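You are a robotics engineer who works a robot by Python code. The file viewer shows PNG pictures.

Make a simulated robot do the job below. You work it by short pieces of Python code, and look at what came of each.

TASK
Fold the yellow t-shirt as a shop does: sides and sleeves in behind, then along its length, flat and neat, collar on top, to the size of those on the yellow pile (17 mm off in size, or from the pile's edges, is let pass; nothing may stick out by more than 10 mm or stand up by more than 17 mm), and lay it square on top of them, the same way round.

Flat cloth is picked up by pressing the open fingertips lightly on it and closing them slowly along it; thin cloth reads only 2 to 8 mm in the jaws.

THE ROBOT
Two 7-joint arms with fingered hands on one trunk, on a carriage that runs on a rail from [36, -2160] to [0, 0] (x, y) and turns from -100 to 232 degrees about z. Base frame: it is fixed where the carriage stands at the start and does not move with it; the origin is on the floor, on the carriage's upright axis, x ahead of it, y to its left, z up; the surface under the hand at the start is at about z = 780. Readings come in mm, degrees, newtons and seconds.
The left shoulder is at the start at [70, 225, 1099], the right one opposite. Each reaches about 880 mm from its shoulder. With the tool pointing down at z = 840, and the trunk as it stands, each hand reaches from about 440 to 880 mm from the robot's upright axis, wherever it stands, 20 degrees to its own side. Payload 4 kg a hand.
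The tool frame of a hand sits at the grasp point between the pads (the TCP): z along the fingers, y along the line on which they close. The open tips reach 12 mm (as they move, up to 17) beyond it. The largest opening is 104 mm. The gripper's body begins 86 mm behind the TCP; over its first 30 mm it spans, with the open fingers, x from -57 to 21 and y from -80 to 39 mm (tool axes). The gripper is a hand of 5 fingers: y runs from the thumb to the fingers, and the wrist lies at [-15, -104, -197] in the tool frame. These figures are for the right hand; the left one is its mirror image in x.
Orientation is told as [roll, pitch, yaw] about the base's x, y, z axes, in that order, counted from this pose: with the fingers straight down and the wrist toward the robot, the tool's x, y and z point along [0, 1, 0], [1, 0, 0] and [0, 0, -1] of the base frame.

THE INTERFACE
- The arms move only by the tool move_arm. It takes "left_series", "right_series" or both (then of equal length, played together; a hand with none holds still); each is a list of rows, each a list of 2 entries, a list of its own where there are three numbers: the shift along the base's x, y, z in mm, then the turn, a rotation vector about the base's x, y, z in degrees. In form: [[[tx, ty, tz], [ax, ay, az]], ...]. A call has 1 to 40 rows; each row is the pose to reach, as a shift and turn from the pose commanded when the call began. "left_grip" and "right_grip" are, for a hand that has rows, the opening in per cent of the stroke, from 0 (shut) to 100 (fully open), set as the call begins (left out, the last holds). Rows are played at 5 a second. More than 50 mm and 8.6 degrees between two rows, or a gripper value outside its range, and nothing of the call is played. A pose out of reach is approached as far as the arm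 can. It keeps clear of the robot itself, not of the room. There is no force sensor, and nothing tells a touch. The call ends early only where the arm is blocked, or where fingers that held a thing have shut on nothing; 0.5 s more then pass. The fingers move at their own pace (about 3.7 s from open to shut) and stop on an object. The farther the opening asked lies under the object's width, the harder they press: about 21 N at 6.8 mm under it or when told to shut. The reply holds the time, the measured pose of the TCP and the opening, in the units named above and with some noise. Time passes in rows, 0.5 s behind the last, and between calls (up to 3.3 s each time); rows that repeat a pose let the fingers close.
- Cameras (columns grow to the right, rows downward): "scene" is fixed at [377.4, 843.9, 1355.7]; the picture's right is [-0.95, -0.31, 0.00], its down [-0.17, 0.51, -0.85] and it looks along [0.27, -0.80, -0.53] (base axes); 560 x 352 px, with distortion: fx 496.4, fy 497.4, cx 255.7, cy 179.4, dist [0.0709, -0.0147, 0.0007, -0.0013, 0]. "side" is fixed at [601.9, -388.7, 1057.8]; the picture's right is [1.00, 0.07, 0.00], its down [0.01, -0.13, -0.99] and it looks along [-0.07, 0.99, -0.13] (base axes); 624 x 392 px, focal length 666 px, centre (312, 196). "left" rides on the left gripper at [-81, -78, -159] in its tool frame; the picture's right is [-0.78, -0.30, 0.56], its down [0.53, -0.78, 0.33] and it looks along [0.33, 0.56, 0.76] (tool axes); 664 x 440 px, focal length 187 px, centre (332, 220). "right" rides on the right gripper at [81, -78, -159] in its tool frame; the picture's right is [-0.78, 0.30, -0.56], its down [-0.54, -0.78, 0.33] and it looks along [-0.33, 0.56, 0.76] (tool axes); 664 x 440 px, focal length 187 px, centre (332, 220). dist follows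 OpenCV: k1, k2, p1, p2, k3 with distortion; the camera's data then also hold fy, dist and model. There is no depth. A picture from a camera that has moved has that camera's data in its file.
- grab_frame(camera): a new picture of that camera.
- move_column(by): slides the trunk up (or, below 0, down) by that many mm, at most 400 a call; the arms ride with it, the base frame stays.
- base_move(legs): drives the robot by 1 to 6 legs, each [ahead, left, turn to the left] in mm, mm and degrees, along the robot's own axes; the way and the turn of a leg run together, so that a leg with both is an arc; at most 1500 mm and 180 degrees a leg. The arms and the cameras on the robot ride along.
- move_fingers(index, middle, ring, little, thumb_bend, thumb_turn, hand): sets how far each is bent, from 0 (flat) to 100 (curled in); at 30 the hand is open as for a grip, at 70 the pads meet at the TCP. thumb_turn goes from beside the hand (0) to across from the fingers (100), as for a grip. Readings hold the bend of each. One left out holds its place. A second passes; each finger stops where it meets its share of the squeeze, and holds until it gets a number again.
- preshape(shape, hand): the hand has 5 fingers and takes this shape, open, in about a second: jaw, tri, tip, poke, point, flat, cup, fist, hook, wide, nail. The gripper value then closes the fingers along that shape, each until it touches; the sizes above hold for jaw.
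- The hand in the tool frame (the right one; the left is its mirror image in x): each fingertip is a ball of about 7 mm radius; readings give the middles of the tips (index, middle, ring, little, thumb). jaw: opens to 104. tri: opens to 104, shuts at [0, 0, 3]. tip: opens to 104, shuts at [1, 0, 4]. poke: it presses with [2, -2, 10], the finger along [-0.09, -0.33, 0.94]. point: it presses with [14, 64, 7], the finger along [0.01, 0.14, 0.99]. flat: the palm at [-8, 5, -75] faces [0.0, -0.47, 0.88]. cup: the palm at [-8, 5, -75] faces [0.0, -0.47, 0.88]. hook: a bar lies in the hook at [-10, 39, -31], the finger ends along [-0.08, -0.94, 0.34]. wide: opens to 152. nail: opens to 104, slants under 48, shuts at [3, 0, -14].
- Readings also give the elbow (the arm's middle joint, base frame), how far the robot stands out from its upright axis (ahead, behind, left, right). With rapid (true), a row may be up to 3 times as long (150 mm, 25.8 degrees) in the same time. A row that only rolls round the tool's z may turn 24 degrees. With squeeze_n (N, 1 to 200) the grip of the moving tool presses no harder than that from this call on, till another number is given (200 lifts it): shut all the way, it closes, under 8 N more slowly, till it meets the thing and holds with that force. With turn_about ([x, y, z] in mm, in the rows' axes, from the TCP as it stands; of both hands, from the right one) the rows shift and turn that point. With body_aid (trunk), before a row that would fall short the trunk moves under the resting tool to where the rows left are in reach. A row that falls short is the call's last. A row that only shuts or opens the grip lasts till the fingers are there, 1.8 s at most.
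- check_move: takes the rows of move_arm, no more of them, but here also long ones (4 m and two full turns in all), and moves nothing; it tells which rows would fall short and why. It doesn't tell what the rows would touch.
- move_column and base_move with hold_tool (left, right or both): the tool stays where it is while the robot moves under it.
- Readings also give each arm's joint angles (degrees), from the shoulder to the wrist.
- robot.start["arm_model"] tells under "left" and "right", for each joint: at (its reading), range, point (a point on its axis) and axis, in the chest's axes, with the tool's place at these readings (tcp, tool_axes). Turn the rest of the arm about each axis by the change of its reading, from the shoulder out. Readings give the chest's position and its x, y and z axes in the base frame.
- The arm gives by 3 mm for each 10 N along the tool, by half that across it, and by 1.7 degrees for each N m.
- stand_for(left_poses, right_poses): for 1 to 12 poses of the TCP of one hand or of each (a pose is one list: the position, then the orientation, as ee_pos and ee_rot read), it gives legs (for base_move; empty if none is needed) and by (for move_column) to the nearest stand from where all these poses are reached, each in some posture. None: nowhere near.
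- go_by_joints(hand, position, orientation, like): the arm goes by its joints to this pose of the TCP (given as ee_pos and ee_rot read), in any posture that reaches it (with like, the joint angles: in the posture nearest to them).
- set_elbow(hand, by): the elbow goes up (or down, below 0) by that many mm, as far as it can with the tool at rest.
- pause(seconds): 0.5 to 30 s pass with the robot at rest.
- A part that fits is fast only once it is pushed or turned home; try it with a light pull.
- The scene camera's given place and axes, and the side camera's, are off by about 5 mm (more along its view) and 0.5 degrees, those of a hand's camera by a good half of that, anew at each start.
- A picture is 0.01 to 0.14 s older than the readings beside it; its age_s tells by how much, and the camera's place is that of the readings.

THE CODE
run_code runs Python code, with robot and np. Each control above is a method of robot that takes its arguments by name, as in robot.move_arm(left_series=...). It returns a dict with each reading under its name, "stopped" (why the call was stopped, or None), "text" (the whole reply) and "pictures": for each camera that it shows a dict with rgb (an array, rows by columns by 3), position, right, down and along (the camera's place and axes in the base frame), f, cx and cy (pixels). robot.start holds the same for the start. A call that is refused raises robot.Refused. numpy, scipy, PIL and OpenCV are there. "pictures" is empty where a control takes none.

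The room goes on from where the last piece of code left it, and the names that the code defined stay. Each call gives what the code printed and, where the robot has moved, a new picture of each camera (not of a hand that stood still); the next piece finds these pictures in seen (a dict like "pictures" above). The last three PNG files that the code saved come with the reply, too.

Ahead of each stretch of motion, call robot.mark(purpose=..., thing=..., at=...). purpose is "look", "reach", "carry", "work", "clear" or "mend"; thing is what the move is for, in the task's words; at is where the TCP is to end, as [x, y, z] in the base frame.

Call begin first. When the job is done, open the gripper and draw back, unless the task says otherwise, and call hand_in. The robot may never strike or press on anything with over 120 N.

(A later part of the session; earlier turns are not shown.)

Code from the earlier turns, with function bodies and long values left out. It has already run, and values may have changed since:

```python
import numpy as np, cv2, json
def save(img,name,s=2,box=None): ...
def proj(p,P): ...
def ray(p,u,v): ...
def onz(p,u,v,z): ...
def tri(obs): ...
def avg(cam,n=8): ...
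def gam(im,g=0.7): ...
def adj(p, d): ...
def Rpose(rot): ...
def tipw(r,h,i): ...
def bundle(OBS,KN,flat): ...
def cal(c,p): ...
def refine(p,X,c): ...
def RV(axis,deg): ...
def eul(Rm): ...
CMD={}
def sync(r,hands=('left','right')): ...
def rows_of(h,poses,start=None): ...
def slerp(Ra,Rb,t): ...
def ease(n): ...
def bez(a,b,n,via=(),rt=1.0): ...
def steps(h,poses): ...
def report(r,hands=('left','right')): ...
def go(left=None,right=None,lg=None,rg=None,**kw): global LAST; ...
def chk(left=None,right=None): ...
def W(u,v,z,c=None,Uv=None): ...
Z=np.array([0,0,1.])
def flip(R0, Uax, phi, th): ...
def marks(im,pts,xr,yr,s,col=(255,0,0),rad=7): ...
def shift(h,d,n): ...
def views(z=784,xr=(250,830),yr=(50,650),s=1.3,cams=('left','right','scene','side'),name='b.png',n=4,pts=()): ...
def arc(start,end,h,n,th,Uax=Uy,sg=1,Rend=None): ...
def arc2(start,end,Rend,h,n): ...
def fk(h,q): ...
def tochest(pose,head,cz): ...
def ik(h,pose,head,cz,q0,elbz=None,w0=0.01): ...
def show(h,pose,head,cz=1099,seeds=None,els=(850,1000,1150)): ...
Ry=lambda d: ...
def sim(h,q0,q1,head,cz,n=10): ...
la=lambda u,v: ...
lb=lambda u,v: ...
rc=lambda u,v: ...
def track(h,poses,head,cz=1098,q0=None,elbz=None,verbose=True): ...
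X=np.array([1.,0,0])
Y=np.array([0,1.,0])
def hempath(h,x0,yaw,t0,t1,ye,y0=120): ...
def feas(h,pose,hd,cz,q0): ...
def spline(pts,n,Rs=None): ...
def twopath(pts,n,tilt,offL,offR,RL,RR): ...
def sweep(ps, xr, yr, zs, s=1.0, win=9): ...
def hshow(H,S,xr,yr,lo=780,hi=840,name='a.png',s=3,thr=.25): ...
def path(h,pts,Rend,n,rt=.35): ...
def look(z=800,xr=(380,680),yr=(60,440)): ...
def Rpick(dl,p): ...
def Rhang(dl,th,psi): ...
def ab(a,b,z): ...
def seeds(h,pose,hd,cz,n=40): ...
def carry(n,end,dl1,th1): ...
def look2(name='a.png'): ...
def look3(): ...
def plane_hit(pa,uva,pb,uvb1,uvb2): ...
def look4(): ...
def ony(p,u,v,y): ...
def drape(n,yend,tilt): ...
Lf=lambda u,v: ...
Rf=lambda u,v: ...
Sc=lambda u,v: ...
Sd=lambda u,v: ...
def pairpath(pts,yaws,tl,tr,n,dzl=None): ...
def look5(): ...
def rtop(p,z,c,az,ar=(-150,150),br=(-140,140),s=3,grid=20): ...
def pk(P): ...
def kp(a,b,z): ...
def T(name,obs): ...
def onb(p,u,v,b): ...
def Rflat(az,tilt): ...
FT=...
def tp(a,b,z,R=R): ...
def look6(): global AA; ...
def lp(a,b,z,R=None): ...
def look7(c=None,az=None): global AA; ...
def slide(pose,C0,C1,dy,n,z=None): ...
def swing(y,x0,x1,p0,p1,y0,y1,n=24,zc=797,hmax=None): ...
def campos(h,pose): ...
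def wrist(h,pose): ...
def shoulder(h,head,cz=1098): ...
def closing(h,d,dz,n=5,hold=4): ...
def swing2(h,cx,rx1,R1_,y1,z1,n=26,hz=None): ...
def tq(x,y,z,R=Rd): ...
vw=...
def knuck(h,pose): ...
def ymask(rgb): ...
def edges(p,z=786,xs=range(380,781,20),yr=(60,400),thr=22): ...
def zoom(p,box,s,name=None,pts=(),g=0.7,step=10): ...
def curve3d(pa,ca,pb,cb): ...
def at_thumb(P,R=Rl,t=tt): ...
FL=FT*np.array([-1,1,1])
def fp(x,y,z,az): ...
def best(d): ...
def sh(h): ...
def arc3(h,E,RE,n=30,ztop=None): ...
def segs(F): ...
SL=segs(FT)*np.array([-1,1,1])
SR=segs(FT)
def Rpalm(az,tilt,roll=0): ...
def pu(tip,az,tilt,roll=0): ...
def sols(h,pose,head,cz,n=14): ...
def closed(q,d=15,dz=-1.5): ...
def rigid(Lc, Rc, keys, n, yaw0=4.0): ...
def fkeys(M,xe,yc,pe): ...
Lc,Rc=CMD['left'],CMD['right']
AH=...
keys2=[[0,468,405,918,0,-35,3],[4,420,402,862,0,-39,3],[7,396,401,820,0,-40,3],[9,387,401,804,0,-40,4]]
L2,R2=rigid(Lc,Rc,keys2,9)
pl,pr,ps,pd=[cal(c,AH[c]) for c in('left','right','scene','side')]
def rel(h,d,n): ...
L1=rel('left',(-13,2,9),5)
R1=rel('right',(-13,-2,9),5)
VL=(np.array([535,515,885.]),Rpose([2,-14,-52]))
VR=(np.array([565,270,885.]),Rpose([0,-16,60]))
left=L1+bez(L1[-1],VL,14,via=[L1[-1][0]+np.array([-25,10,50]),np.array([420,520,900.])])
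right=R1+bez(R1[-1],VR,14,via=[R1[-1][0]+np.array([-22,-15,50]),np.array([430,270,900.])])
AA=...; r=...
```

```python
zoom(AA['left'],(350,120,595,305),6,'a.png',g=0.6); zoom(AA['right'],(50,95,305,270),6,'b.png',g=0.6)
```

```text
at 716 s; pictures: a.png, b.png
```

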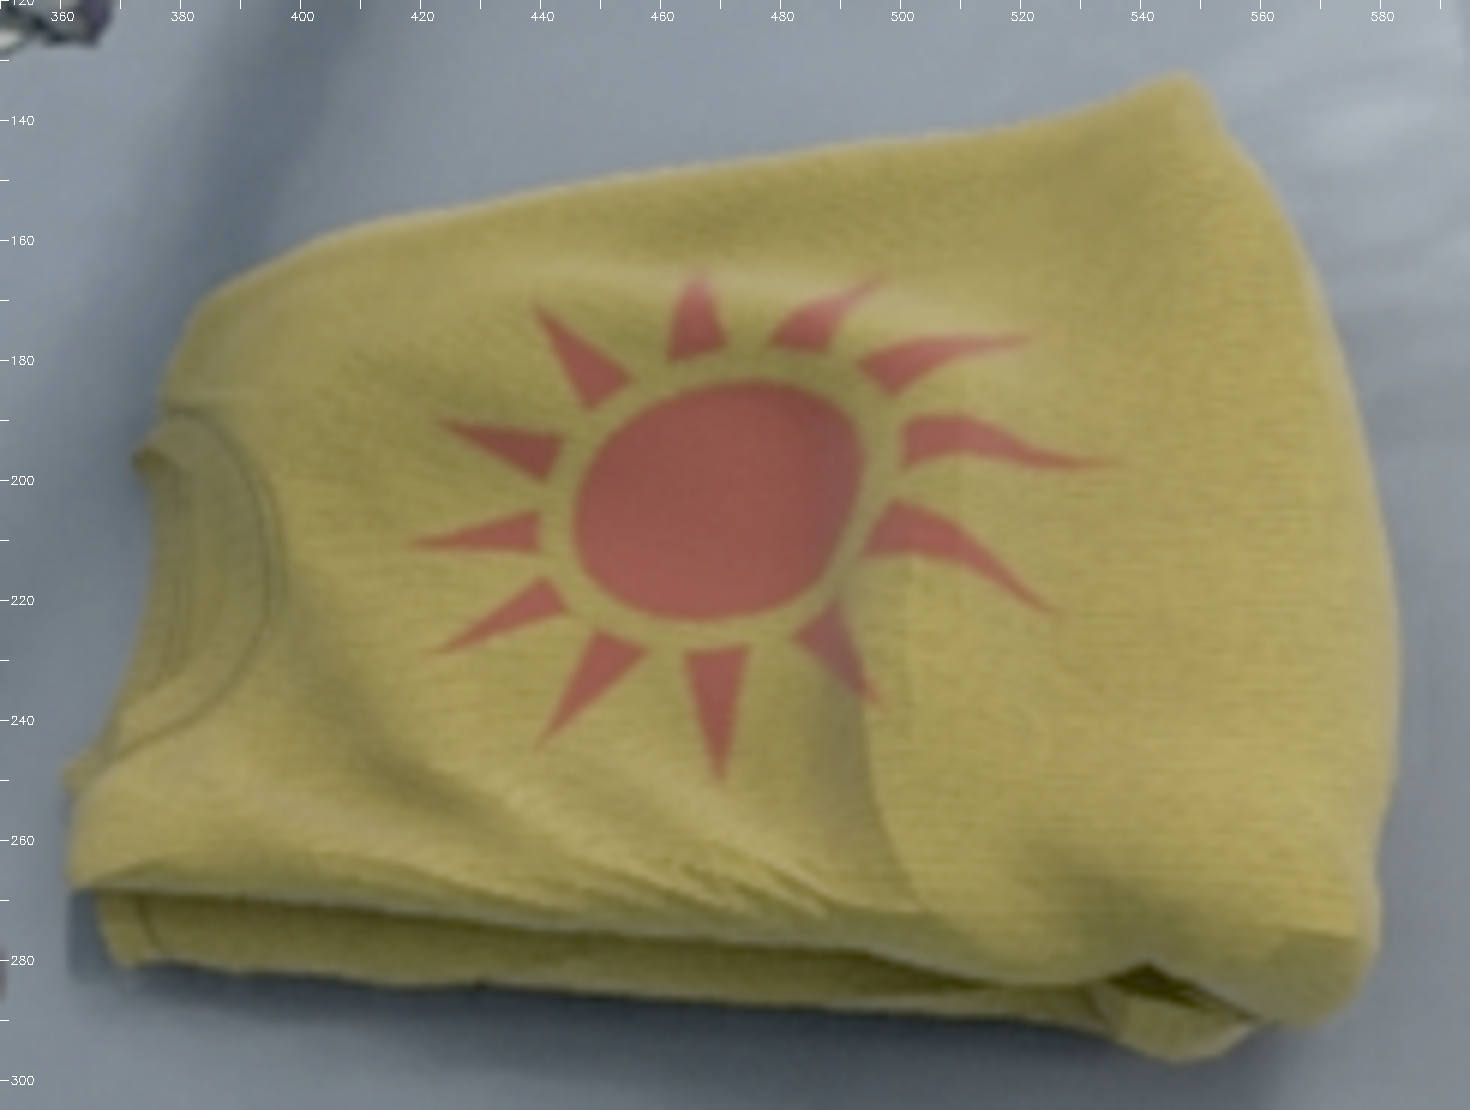

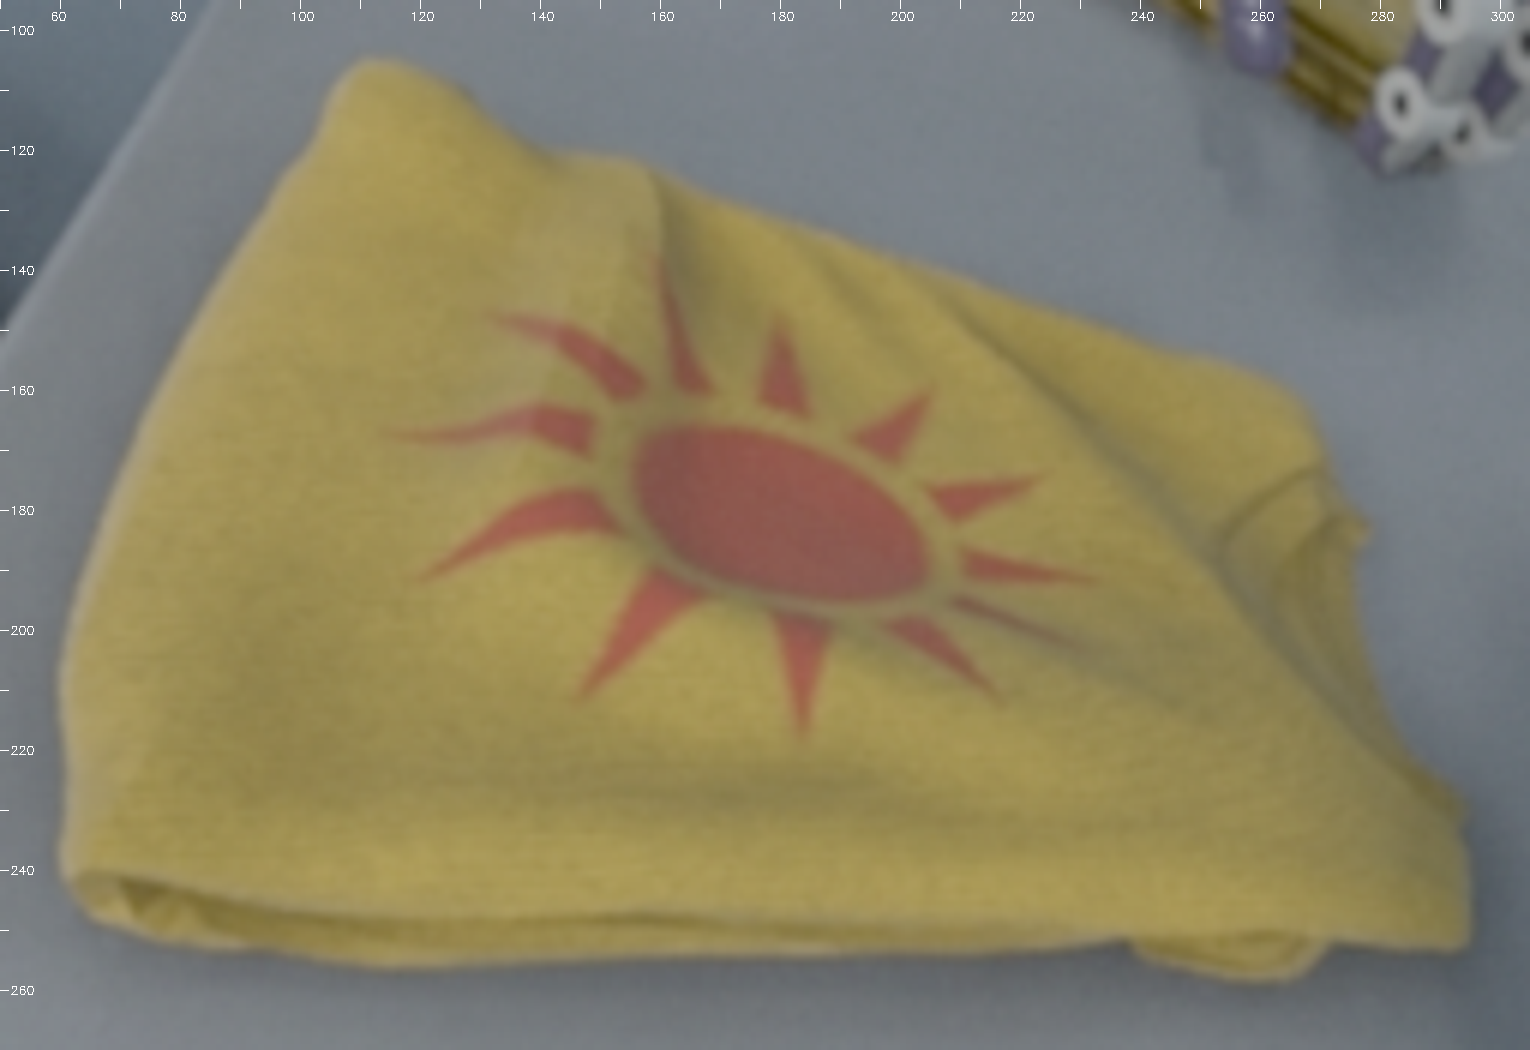

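```python
pl,pr,ps,pd=[cal(c,AA[c]) for c in('left','right','scene','side')]
P={'ray nose':[(pl,538,197),(pr,112,167)],'ray nl':[(pl,528,223),(pr,130,147)],'ray l2':[(pl,497,238),(pr,159,136)],'ray left':[(pl,470,252),(pr,180,146),(pd,237,299)],'ray l3':[(pl,439,245),(pr,205,159),(pd,257,303)],'ray l4':[(pl,420,230),(pr,226,173),(pd,273,308)],'ray collar':[(pl,417,211),(pr,234,192)],'ray r4':[(pl,421,190),(pr,233,204)],'ray r3':[(pl,438,170),(pr,217,212)],'ray right':[(pl,466,164),(pr,184,219),(pd,228,325)],'ray r2':[(pl,499,164),(pr,146,213),(pd,205,326)],'ray nr':[(pl,524,176),(pr,117,193),(pd,192,320)],
'left collar tip':[(pl,360,249),(pr,278,183),(pd,348,313)],'right collar tip':[(pl,372,197),(pr,294,228),(pd,358,341)],'right shoulder':[(pr,294,253),(pd,337,347)],'left shoulder':[(pl,362,267),(pr,266,162),(pd,331,296)],'nose left top':[(pl,570,282),(pr,112,105),(pd,196,284)],'nose right top':[(pl,548,132),(pr,61,241),(pd,164,334)],'hem right':[(pr,264,258),(pd,305,357)],'hem right2':[(pr,240,252),(pd,278,353)]}
for k,v in P.items():
    q,e=tri(v); print(k,q.round(1),[np.round(np.linalg.norm(x),1) for x in e])
for z in (784,790,796): print('left hem corner at',z,onz(pl,370,281,z).round(),'left mid',onz(pl,460,286,z).round(),'left nose low',onz(pl,547,297,z).round(),'right low edge',onz(pr,120,256,z).round(),onz(pr,200,254,z).round())
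print([onz(pd,*uv,783).round() for uv in [(190,354),(230,353),(270,351)]])
```

```text
ray nose [390.3 398.6 802.6] [np.float64(2.1), np.float64(2.1)]
ray nl [397.2 429.2 806.5] [np.float64(1.6), np.float64(1.4)]
ray l2 [417.  450.3 816.1] [np.float64(1.0), np.float64(0.8)]
ray left [437.8 460.8 802.7] [np.float64(1.3), np.float64(1.3), np.float64(0.2)]
ray l3 [466.7 454.3 799.6] [np.float64(2.3), np.float64(1.4), np.float64(0.5)]
ray l4 [491.6 436.  800. ] [np.float64(1.7), np.float64(0.1), np.float64(1.5)]
ray collar [503.3 405.5 797.7] [np.float64(0.8), np.float64(0.8)]
ray r4 [499.5 376.6 806.4] [np.float64(1.4), np.float64(1.5)]
ray r3 [479.2 353.2 815.3] [np.float64(1.3), np.float64(1.6)]
ray right [450.3 343.7 807. ] [np.float64(1.7), np.float64(1.2), np.float64(0.8)]
ray r2 [420.7 349.  802.8] [np.float64(0.4), np.float64(0.9), np.float64(0.4)]
ray nr [399.5 369.7 801.8] [np.float64(2.1), np.float64(3.4), np.float64(1.1)]
left collar tip [586.9 466.  784.5] [np.float64(1.2), np.float64(0.9), np.float64(0.4)]
right collar tip [599.7 362.9 785.3] [np.float64(0.8), np.float64(0.9), np.float64(1.4)]
right shoulder [579.  311.1 796.8] [np.float64(1.5), np.float64(2.0)]
left shoulder [561.9 497.7 798. ] [np.float64(1.2), np.float64(1.2), np.float64(0.4)]
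nose left top [376.7 480.6 815.2] [np.float64(3.5), np.float64(3.6), np.float64(1.5)]
nose right top [381.6 315.4 803.6] [np.float64(2.5), np.float64(4.7), np.float64(0.7)]
hem right [541.9 310.6 783. ] [np.float64(0.0), np.float64(0.0)]
hem right2 [510.9 318.3 784. ] [np.float64(0.0), np.float64(0.0)]
left hem corner at 784 [554. 511. 784.] left mid [448. 492. 784.] left nose low [388. 486. 784.] right low edge [409. 312. 784.] [469. 315. 784.]
left hem corner at 790 [550. 512. 790.] left mid [447. 494. 790.] left nose low [388. 488. 790.] right low edge [410. 309. 790.] [468. 312. 790.]
left hem corner at 796 [546. 513. 796.] left mid [445. 495. 796.] left nose low [388. 490. 796.] right low edge [410. 306. 796.] [467. 309. 796.]
[array([412., 312., 783.]), array([457., 317., 783.]), array([501., 326., 783.])]
at 716 s; pictures: none, as the robot has not moved
```

```python
print(FT.round(1),FL.round(1))
def ft(h,tip,az,tilt,roll=0,i=1):
    R=RV(Z,az)@RV(Y,tilt)@RV(X,roll)@Rflat(0,0); F=FT if h=='right' else FL
    return (np.array(tip,float)-R@F[i],R)
def tipsof(h,pose): return (pose[0]+(FT if h=='right' else FL)@pose[1].T).round(1)
print(np.abs(RV(Y,10)@Rflat(0,0)-Rflat(0,10)).max())
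A_L=ft('left',(545,408,798.5),-40,6); print(A_L[0],tipsof('left',A_L),wrist('left',A_L))
T0=ft('right',(538,293,788.8),90,10); print(T0[0],tipsof('right',T0),wrist('right',T0))
left=bez(CMD['left'],ft('left',(545,408,835),-40,6),10)+[ft('left',(545,408,z),-40,6) for z in (822,812,805,801,799,798.5)]
right=bez(CMD['right'],T0,16,via=[np.array([545,230,840.]),T0[0]+np.array([0,-8,35.])],rt=0.8)
print(min(np.linalg.norm((a[0]+SL@a[1].T)[:,None]-(b[0]+SR@b[1].T)[None],axis=2).min() for a,b in zip(left,right)))
print([round(tipsof('right',p)[:,2].min()) for p in right]); print([tipsof('right',p)[1].round().tolist() for p in right[::3]])
o=track('right',right[1::2],17.9,cz=1171,verbose=True)
r=chk(left,right)
```

```text
[[ 12.2  96.4 -24.9]
 [-11.8 105.  -18.5]
 [-33.7  97.2 -24.5]
 [-54.   74.8 -37.4]
 [ 41.3  55.2 -46.9]] [[-12.2  96.4 -24.9]
 [ 11.8 105.  -18.5]
 [ 33.7  97.2 -24.5]
 [ 54.   74.8 -37.4]
 [-41.3  55.2 -46.9]]
1.1102230246251565e-16
[468.52648566 456.76509167 741.22646825] [[521.6 396.3 801.1]
 [545.  408.  798.5]
 [551.8 430.9 801.1]
 [545.2 462.9 804.4]
 [467.3 403.9 805.7]] [346.81304466 578.47590446 883.43165919]
[526.2        199.29615235 737.93902346] [[514.  282.8 792.1]
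 [538.  293.  788.8]
 [559.9 283.7 792. ]
 [580.2 258.4 797.1]
 [484.9 236.8 799.9]] [541.2         38.16147489 891.75909927]
90.42514700591362
[927, 920, 912, 903, 892, 881, 869, 857, 845, 834, 823, 814, 805, 798, 793, 789]
[[619.0, 344.0, 927.0], [600.0, 330.0, 903.0], [576.0, 312.0, 869.0], [553.0, 298.0, 834.0], [539.0, 292.0, 805.0], [538.0, 293.0, 789.0]]
0 [560 260 873] hd 18 [ 66  21 -80  89  42 -41  32] err 0.0 marg 44 1 el [ 451 -202 1042]
1 [553 246 855] hd 18 [ 65  24 -83  90  47 -36  26] err 0.0 marg 47 1 el [ 449 -219 1040]
2 [545 231 833] hd 18 [ 65  27 -87  89  54 -29  17] err 0.0 marg 49 1 el [ 448 -234 1042]
3 [538 217 808] hd 18 [ 66  28 -92  87  67 -22   2] err 0.0 marg 51 1 el [ 448 -244 1046]
4 [532 206 783] hd 18 [ 62  29 -88  84  86 -22 -23] err 0.0 marg 51 1 el [ 438 -249 1025]
5 [528 200 763] hd 18 [ 56  28 -82  80  97 -27 -44] err 0.0 marg 50 1 el [ 425 -248  999]
6 [527 198 747] hd 18 [ 54  27 -81  78  99 -27 -47] err 0.0 marg 50 1 el [ 419 -246  990]
7 [526 199 738] hd 18 [ 53  27 -81  76  99 -27 -49] err 0.0 marg 49 1 el [ 416 -243  985]
every row is in reach
left fingertips at the last pose, as now bent (base frame): [[483.0, 437.0, 747.0], [494.0, 450.0, 747.0], [503.0, 463.0, 751.0], [511.0, 477.0, 763.0], [452.0, 471.0, 729.0]]
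right fingertips at the last pose, as now bent (base frame): [[520.0, 223.0, 743.0], [537.0, 223.0, 743.0], [554.0, 222.0, 747.0], [569.0, 220.0, 759.0], [526.0, 177.0, 728.0]]
at 716 s; pictures: scene, side
```

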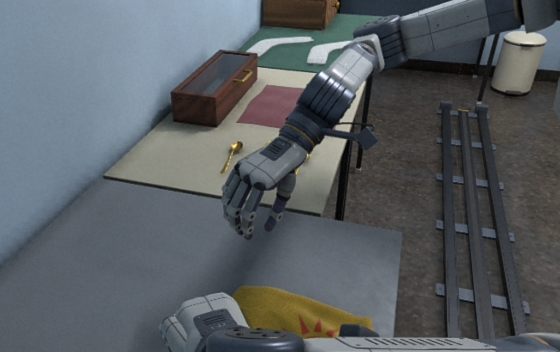

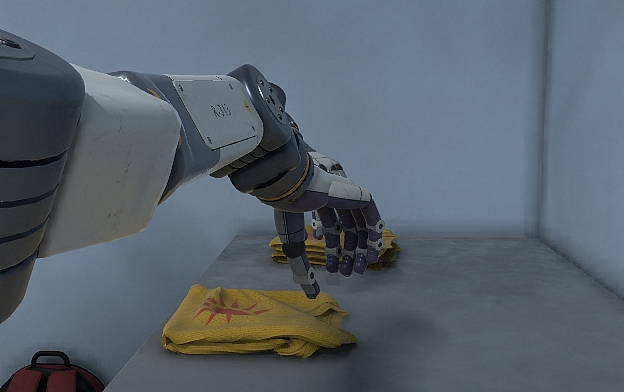

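```python
robot.mark(purpose='reach',thing='right hem corner of the folded yellow t-shirt',at=[526,199,738])
robot.preshape(shape='flat',hand='left'); r=robot.preshape(shape='flat',hand='right'); LAST=r
left=bez(CMD['left'],ft('left',(545,410,835),-40,6),10)+[ft('left',(545,410,z),-40,6) for z in (821,810,803,799,797,796)]
r=go(left,right)
AA={k:avg(k,3) for k in ('left','right','scene','side')}
save(np.concatenate([gam(AA['left']['rgb'])[130:330,300:560],gam(AA['right']['rgb'])[130:330,104:364]],1),'c.png',s=3)
zoom(AA['scene'],(180,220,400,352),5,'a.png')
```

```text
["left joints allow a turn about the tool's z of: [110.0, -40.0]", "right joints allow a turn about the tool's z of: [0.0, -130.0]"]
t 720.9 stopped None chest z 1170.8
left [469.  458.3 739. ] [-0.1, -22.4, -40.2] err [ 0.5 -0.5  0.3] [-0.   0.1 -0.2] open 0.0 bend [0.0, 0.0, 0.0, 1.0, 70.0, 0.0]
   tips [[522.1, 397.7, 798.4], [545.9, 407.5, 798.3], [550.6, 430.4, 797.8], [470.4, 405.1, 804.4]] joints [23.2, 39.3, -20.3, 67.7, 101.5, -59.0, -78.3] elbow [50.0, 473.0, 932.0]
right [526.6 199.8 739.2] [0.0, -18.8, 89.9] err [0.4 0.5 1.3] [ 0.3 -0.  -0.1] open 0.0 bend [0.0, 0.0, 0.0, 0.0, 70.0, 0.0]
   tips [[515.0, 283.0, 792.8], [537.7, 293.2, 792.2], [559.2, 284.9, 793.9], [485.0, 237.6, 801.8]] joints [57.5, 27.0, -88.1, 76.6, 107.2, -22.6, -51.6] elbow [429.0, -241.0, 1004.0]
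at 721 s; pictures: scene, right, left, side, c.png, a.png
```

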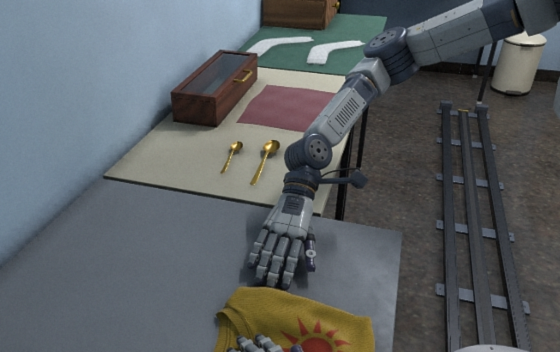

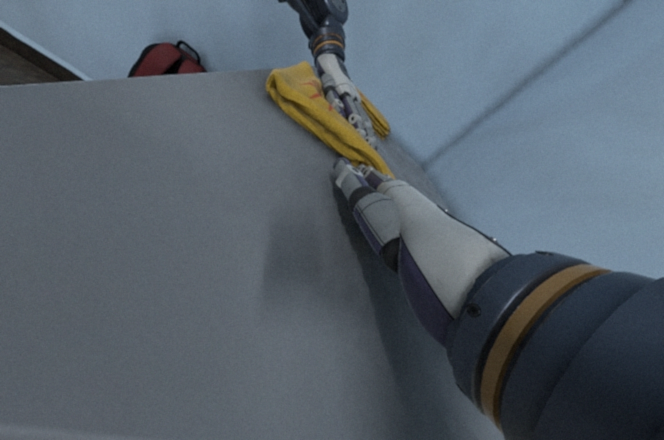

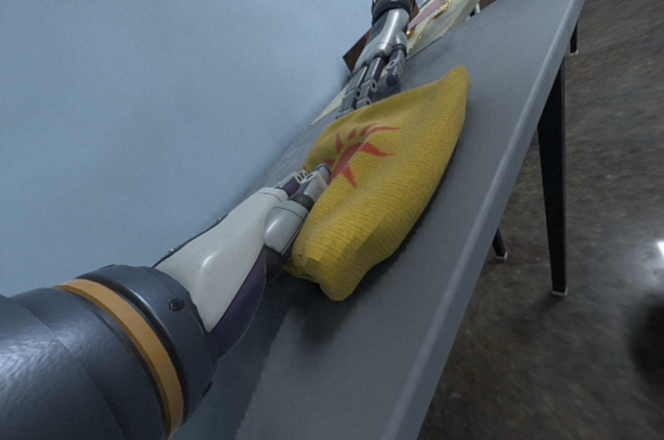

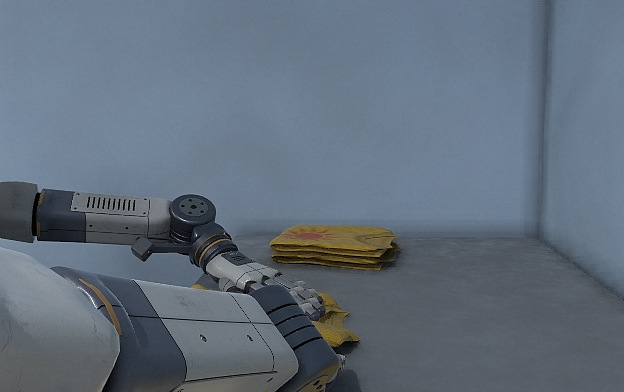

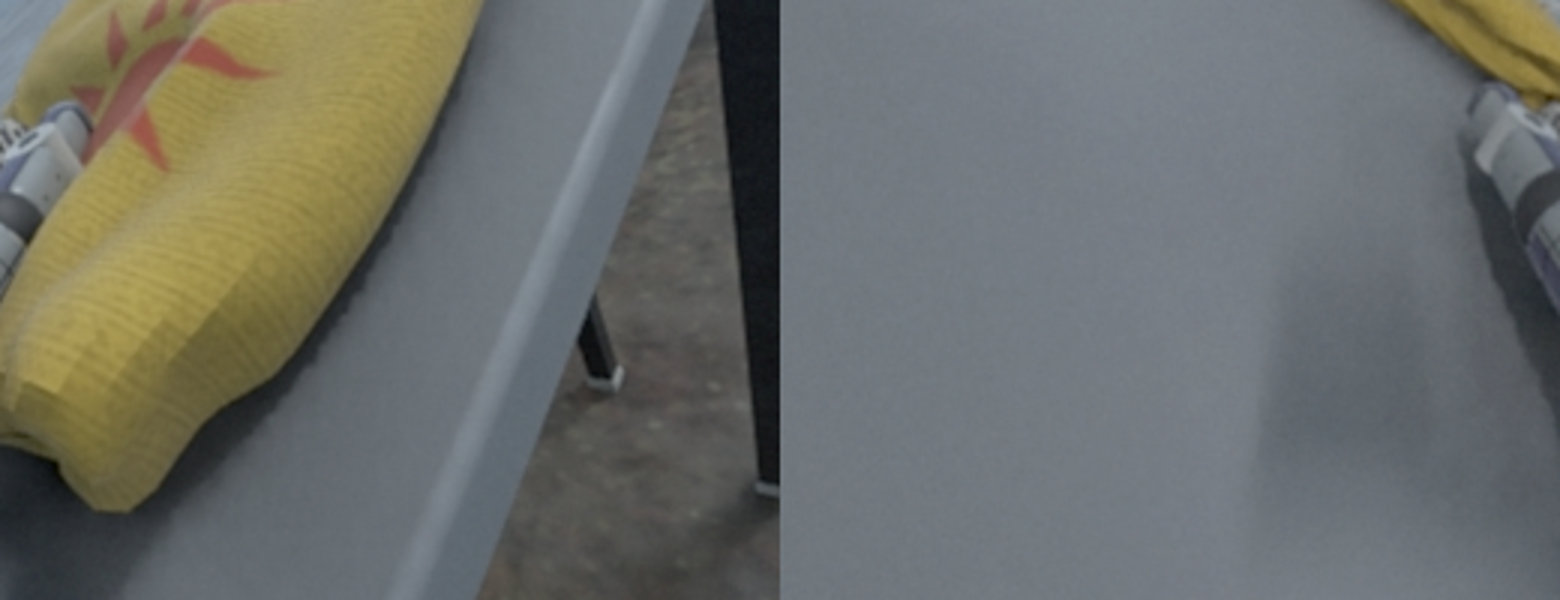

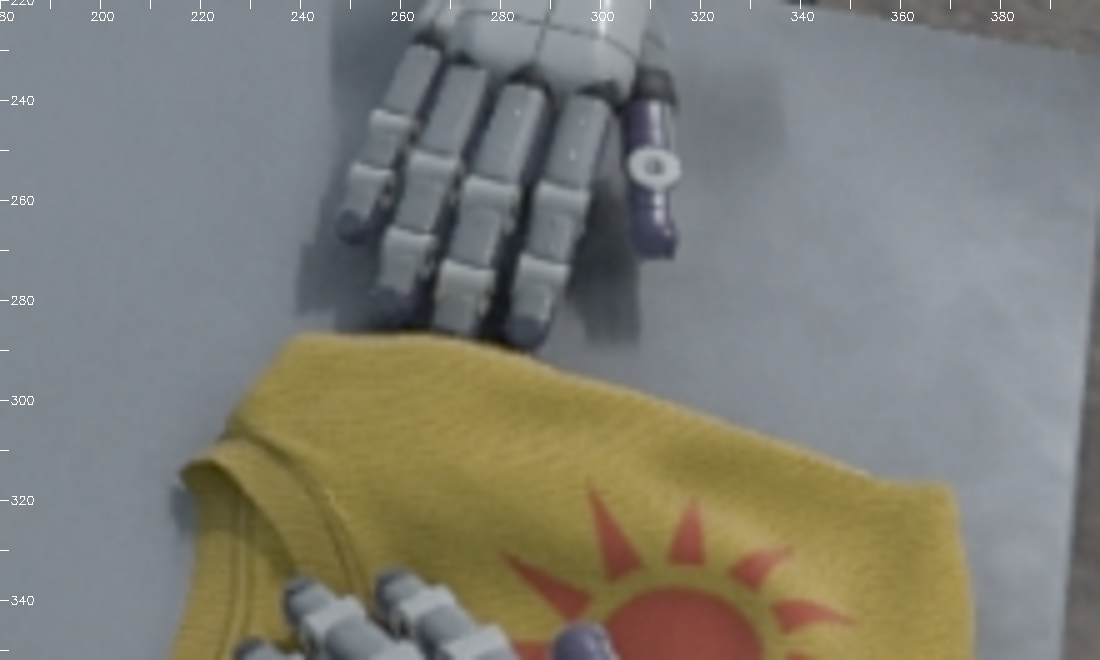

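```python
robot.mark(purpose='work',thing='tuck in the right hem corner of the folded yellow t-shirt',at=[526,255,750])
path=[(298,790),(304,790),(310,790),(316,790.5),(322,792),(328,794),(334,796.5),(339,799),(344,801),(348,802),(350,802.5)]
right=[ft('right',(538,y,z),90,10-3*i/10) for i,(y,z) in enumerate(path)]
left=[ft('left',(545,410,max(793.5,796-i)),-40,6) for i in range(1,len(path)+1)]
r=go(left,right)
AA={k:avg(k,4) for k in ('left','right','scene','side')}
zoom(AA['right'],(255,50,420,200),6,'b.png'); zoom(AA['left'],(280,50,480,220),5,'c.png')
zoom(AA['scene'],(180,220,400,352),5,'a.png')
```

```text
["left joints allow a turn about the tool's z of: [110.0, -40.0]", "right joints allow a turn about the tool's z of: [0.0, -70.0]"]
t 723.5 stopped None chest z 1170.8
left [468.9 458.1 737.2] [-0.1, -22.4, -40.2] err [ 0.4 -0.7  1. ] [-0.   0.1 -0.2] open 0.0 bend [0.0, 0.0, 0.0, 1.0, 70.0, 0.0]
   tips [[521.7, 397.8, 795.6], [545.8, 407.3, 796.5], [550.5, 430.2, 796.0], [470.3, 404.9, 802.6]] joints [23.2, 39.1, -20.3, 67.4, 101.5, -59.0, -78.6] elbow [50.0, 472.0, 932.0]
right [526.5 258.8 748.1] [0.1, -21.5, 90.0] err [ 0.3 -0.3  1.3] [-0.   0.1  0. ] open 0.0 bend [0.0, 0.0, 0.0, 0.0, 70.0, 0.0]
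   tips [[514.8, 339.4, 805.5], [537.4, 349.6, 805.4], [559.0, 341.3, 806.6], [484.9, 293.5, 812.5]] joints [56.7, 18.6, -85.0, 69.0, 107.2, -23.1, -52.9] elbow [426.0, -193.0, 992.0]
at 724 s; pictures: scene, right, left, side, b.png, c.png, a.png
```

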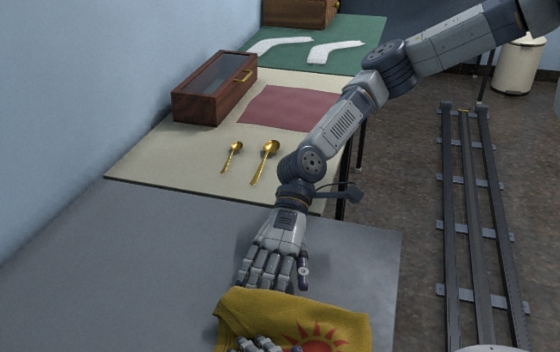

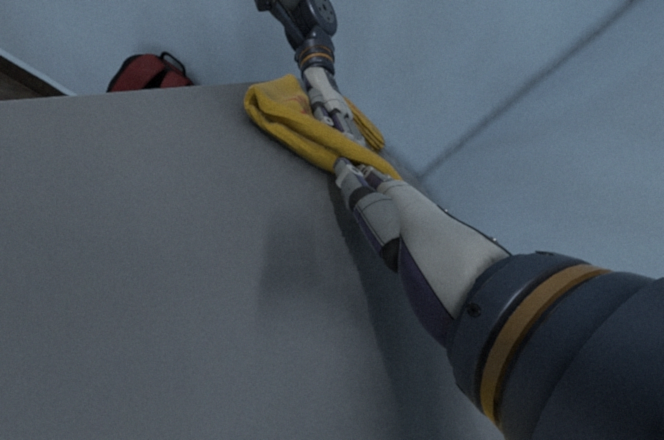

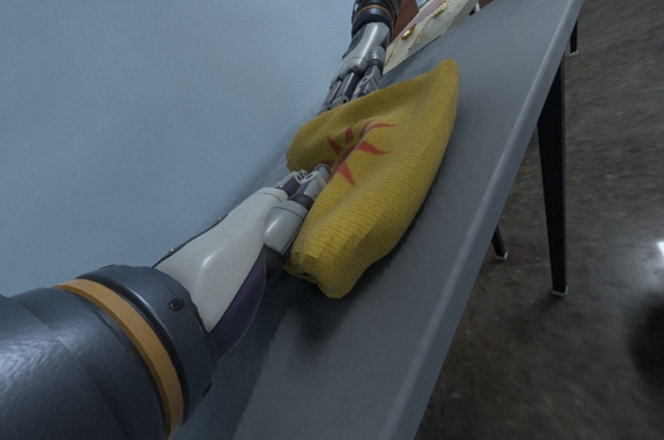

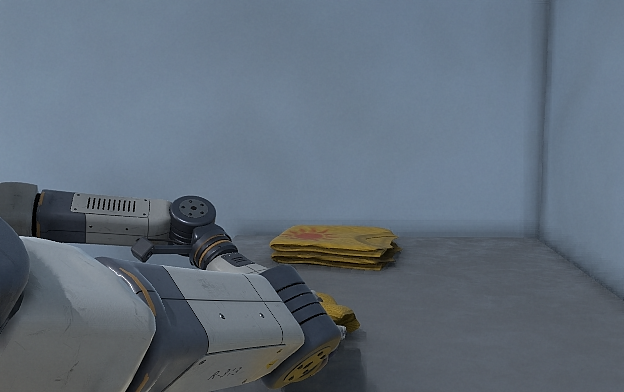

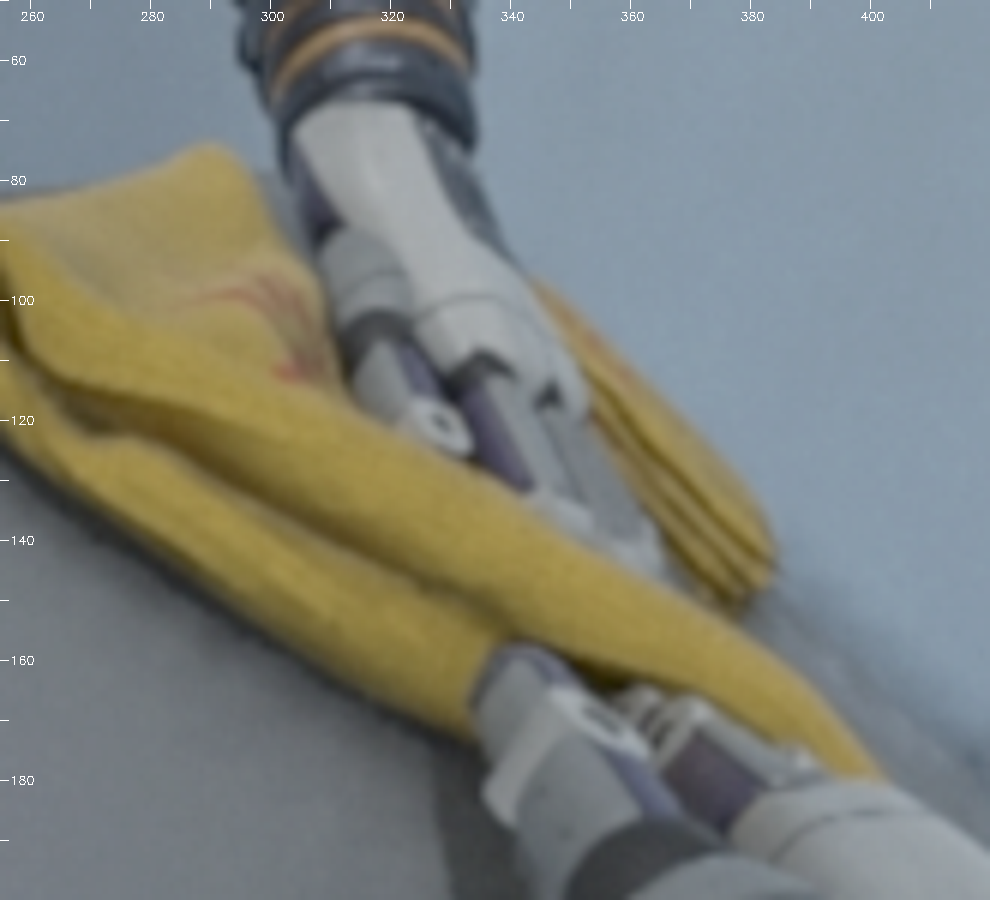

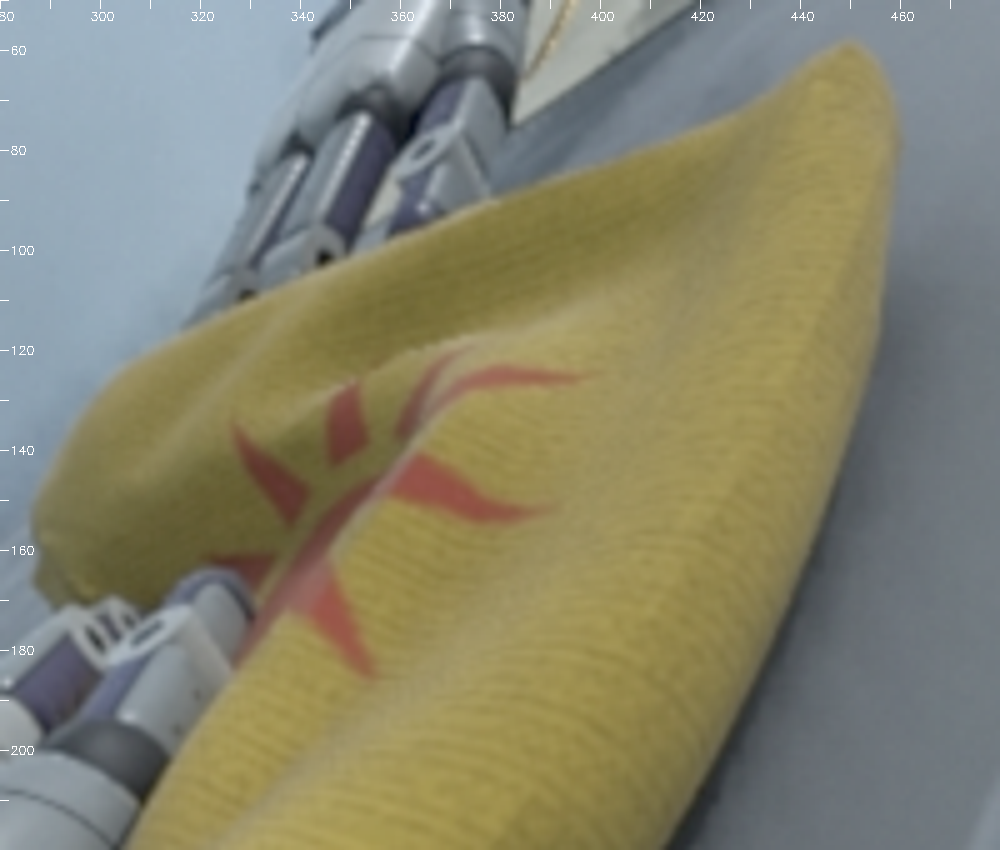

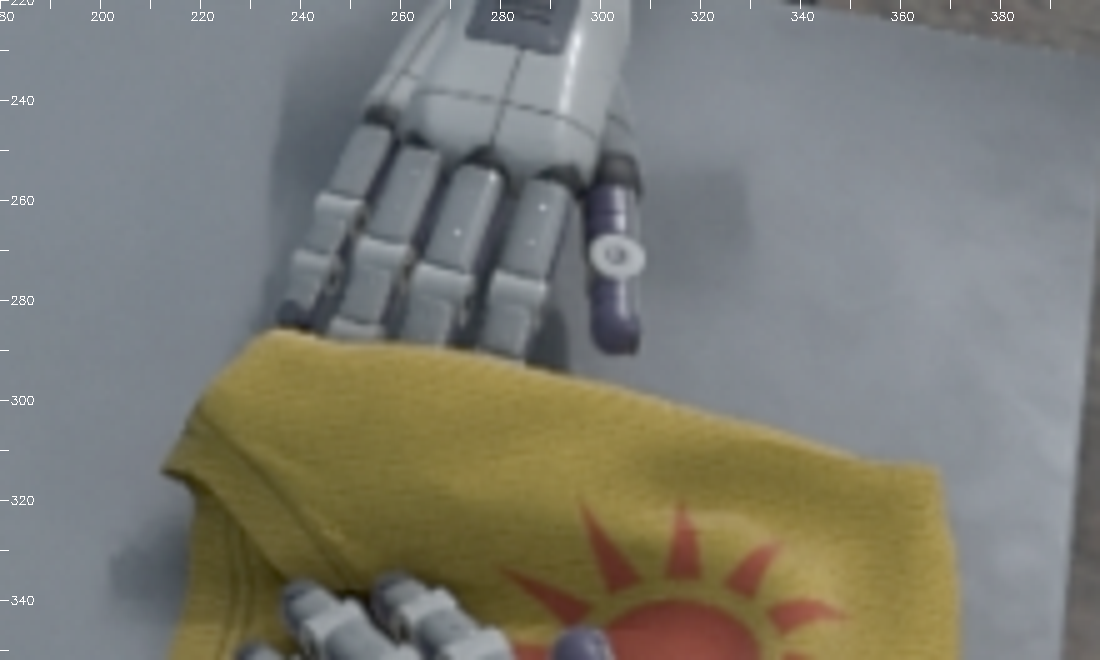

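```python
pl,pr,ps,pd=[cal(c,AA[c]) for c in('left','right','scene','side')]
print('hem low edge',[onz(pr,*uv,783).round() for uv in [(258,123),(280,140),(300,153),(320,165),(333,172)]])
for z in (815,822,830): print(z,'scene edge',[onz(ps,*uv,z).round() for uv in [(234,286),(262,289),(285,293),(310,298),(335,306),(366,313)]])
def onx(p,u,v,x):
    a=onz(p,u,v,700); b=np.array(p['position'],float); d=a-b; return b+d*(x-b[0])/d[0]
def ony(p,u,v,y):
    a=onz(p,u,v,700); b=np.array(p['position'],float); d=a-b; return b+d*(y-b[1])/d[1]
for y in (318,326,334): print(y,'right cam top edge lower sil',[ony(pr,*uv,y).round() for uv in [(320,147),(345,158),(370,166),(395,179)]])
zoom(AA['right'],(225,60,420,215),7,'b.png',g=0.55)
```

```text
hem low edge [array([398., 328., 783.]), array([423., 328., 783.]), array([447., 333., 783.]), array([473., 342., 783.]), array([493., 351., 783.])]
815 scene edge [array([585., 328., 815.]), array([543., 321., 815.]), array([508., 318., 815.]), array([470., 316., 815.]), array([433., 320., 815.]), array([389., 319., 815.])]
822 scene edge [array([582., 334., 822.]), array([541., 327., 822.]), array([506., 325., 822.]), array([469., 323., 822.]), array([432., 327., 822.]), array([389., 326., 822.])]
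830 scene edge [array([579., 342., 830.]), array([538., 335., 830.]), array([504., 333., 830.]), array([468., 331., 830.]), array([431., 335., 830.]), array([388., 334., 830.])]
318 right cam top edge lower sil [array([459., 318., 807.]), array([485., 318., 815.]), array([511., 318., 825.]), array([542., 318., 833.])]
326 right cam top edge lower sil [array([460., 326., 805.]), array([487., 326., 813.]), array([514., 326., 824.]), array([546., 326., 831.])]
334 right cam top edge lower sil [array([460., 334., 802.]), array([489., 334., 811.]), array([516., 334., 822.]), array([550., 334., 830.])]
at 724 s; pictures: b.png
```

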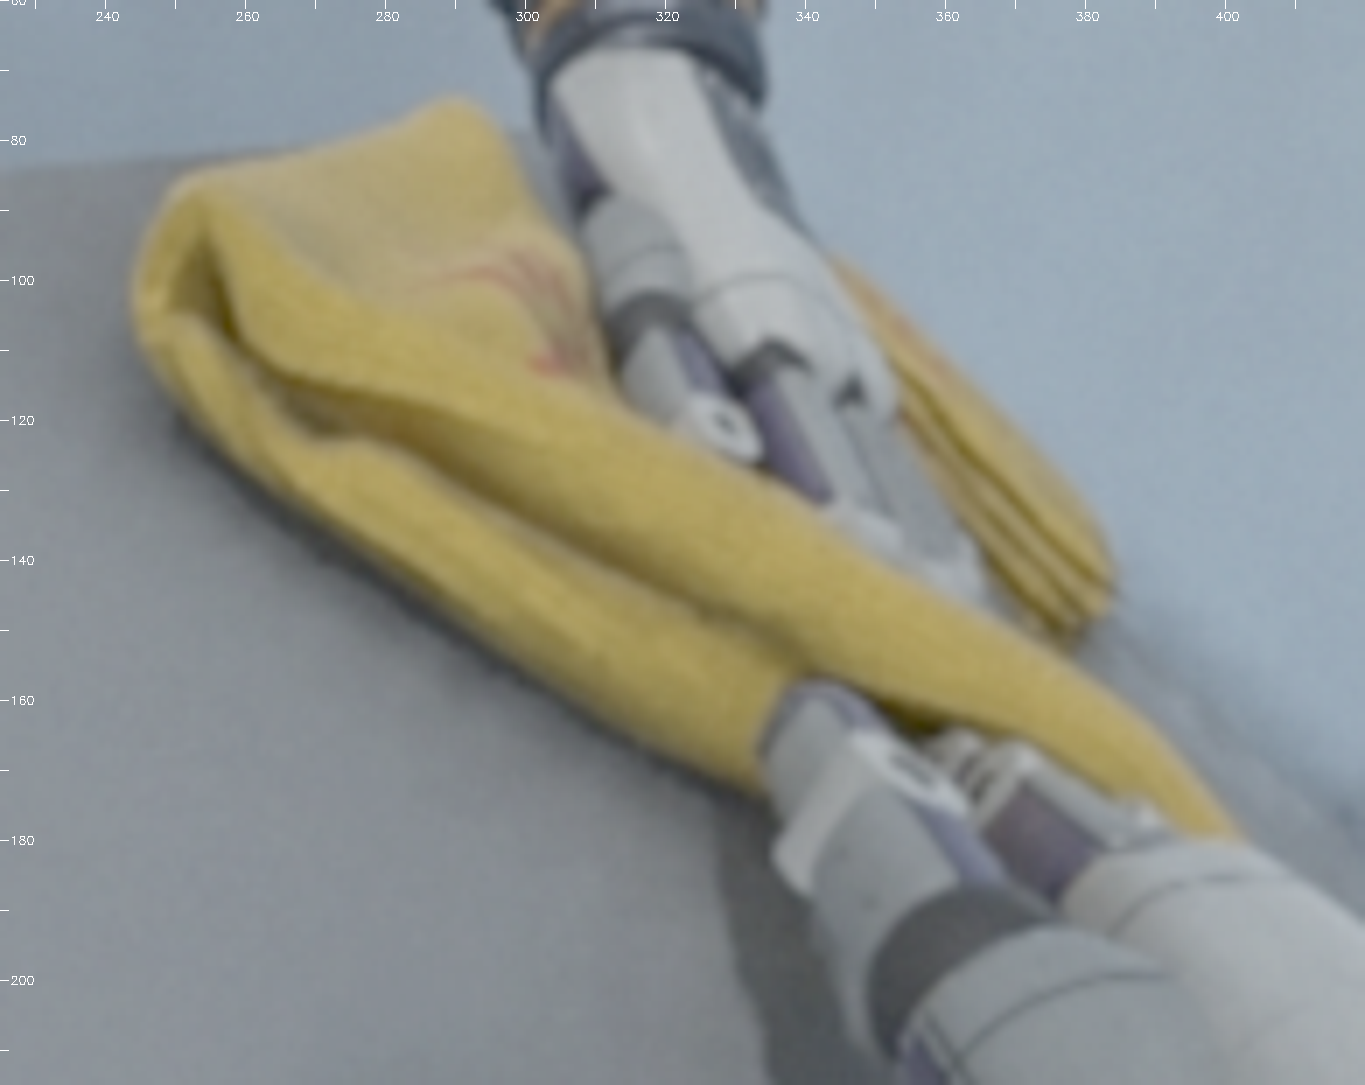

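```python
path=[(351,806),(353,809.5),(357,811.5),(361,811.5),(365,809),(368,805),(370,801),(371,798),(371,796),(371,795)]
right=[ft('right',(538,y,z),90,7-5*(i+1)/10) for i,(y,z) in enumerate(path)]
right+=[right[-1]]*8
l0=CMD['left']; l1=ft('left',(546,411,800),-40,1.5)
left=bez(l0,l1,5)+[l1]*13
r=go(left,right)
AA={k:avg(k,4) for k in ('left','right','scene')}
zoom(AA['right'],(215,50,420,215),6,'b.png',g=0.55); zoom(AA['left'],(280,50,480,220),5,'c.png')
zoom(AA['scene'],(180,220,400,352),5,'a.png')
```

```text
["left joints allow a turn about the tool's z of: [100.0, -40.0]", "right joints allow a turn about the tool's z of: [10.0, -50.0]"]
t 727.5 stopped None chest z 1171.3
left [473.7 456.1 736.4] [0.0, -27.4, -40.3] err [ 0.5 -0.6  0.6] [-0.3 -0.3 -0.3] open 96.0 bend [0.0, 0.0, 0.0, 1.0, 72.0, 0.0]
   tips [[522.0, 400.5, 803.0], [546.3, 408.7, 803.5], [551.1, 431.5, 802.0], [473.1, 409.6, 804.2]] joints [22.5, 36.8, -17.3, 64.1, 105.7, -60.3, -84.8] elbow [54.0, 463.0, 924.0]
right [526.3 285.4 733.4] [-0.3, -26.8, 90.3] err [0.1 0.1 1.8] [ 0.3 -0.3  0.2] open 0.0 bend [0.0, 0.0, 0.0, 0.0, 70.0, 0.0]
   tips [[515.2, 359.6, 799.3], [536.2, 371.8, 797.9], [558.3, 362.2, 799.5], [484.2, 313.9, 800.4]] joints [49.8, 13.2, -75.7, 61.0, 114.0, -25.1, -69.4] elbow [401.0, -169.0, 959.0]
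at 728 s; pictures: scene, right, left, side, b.png, c.png, a.png
```

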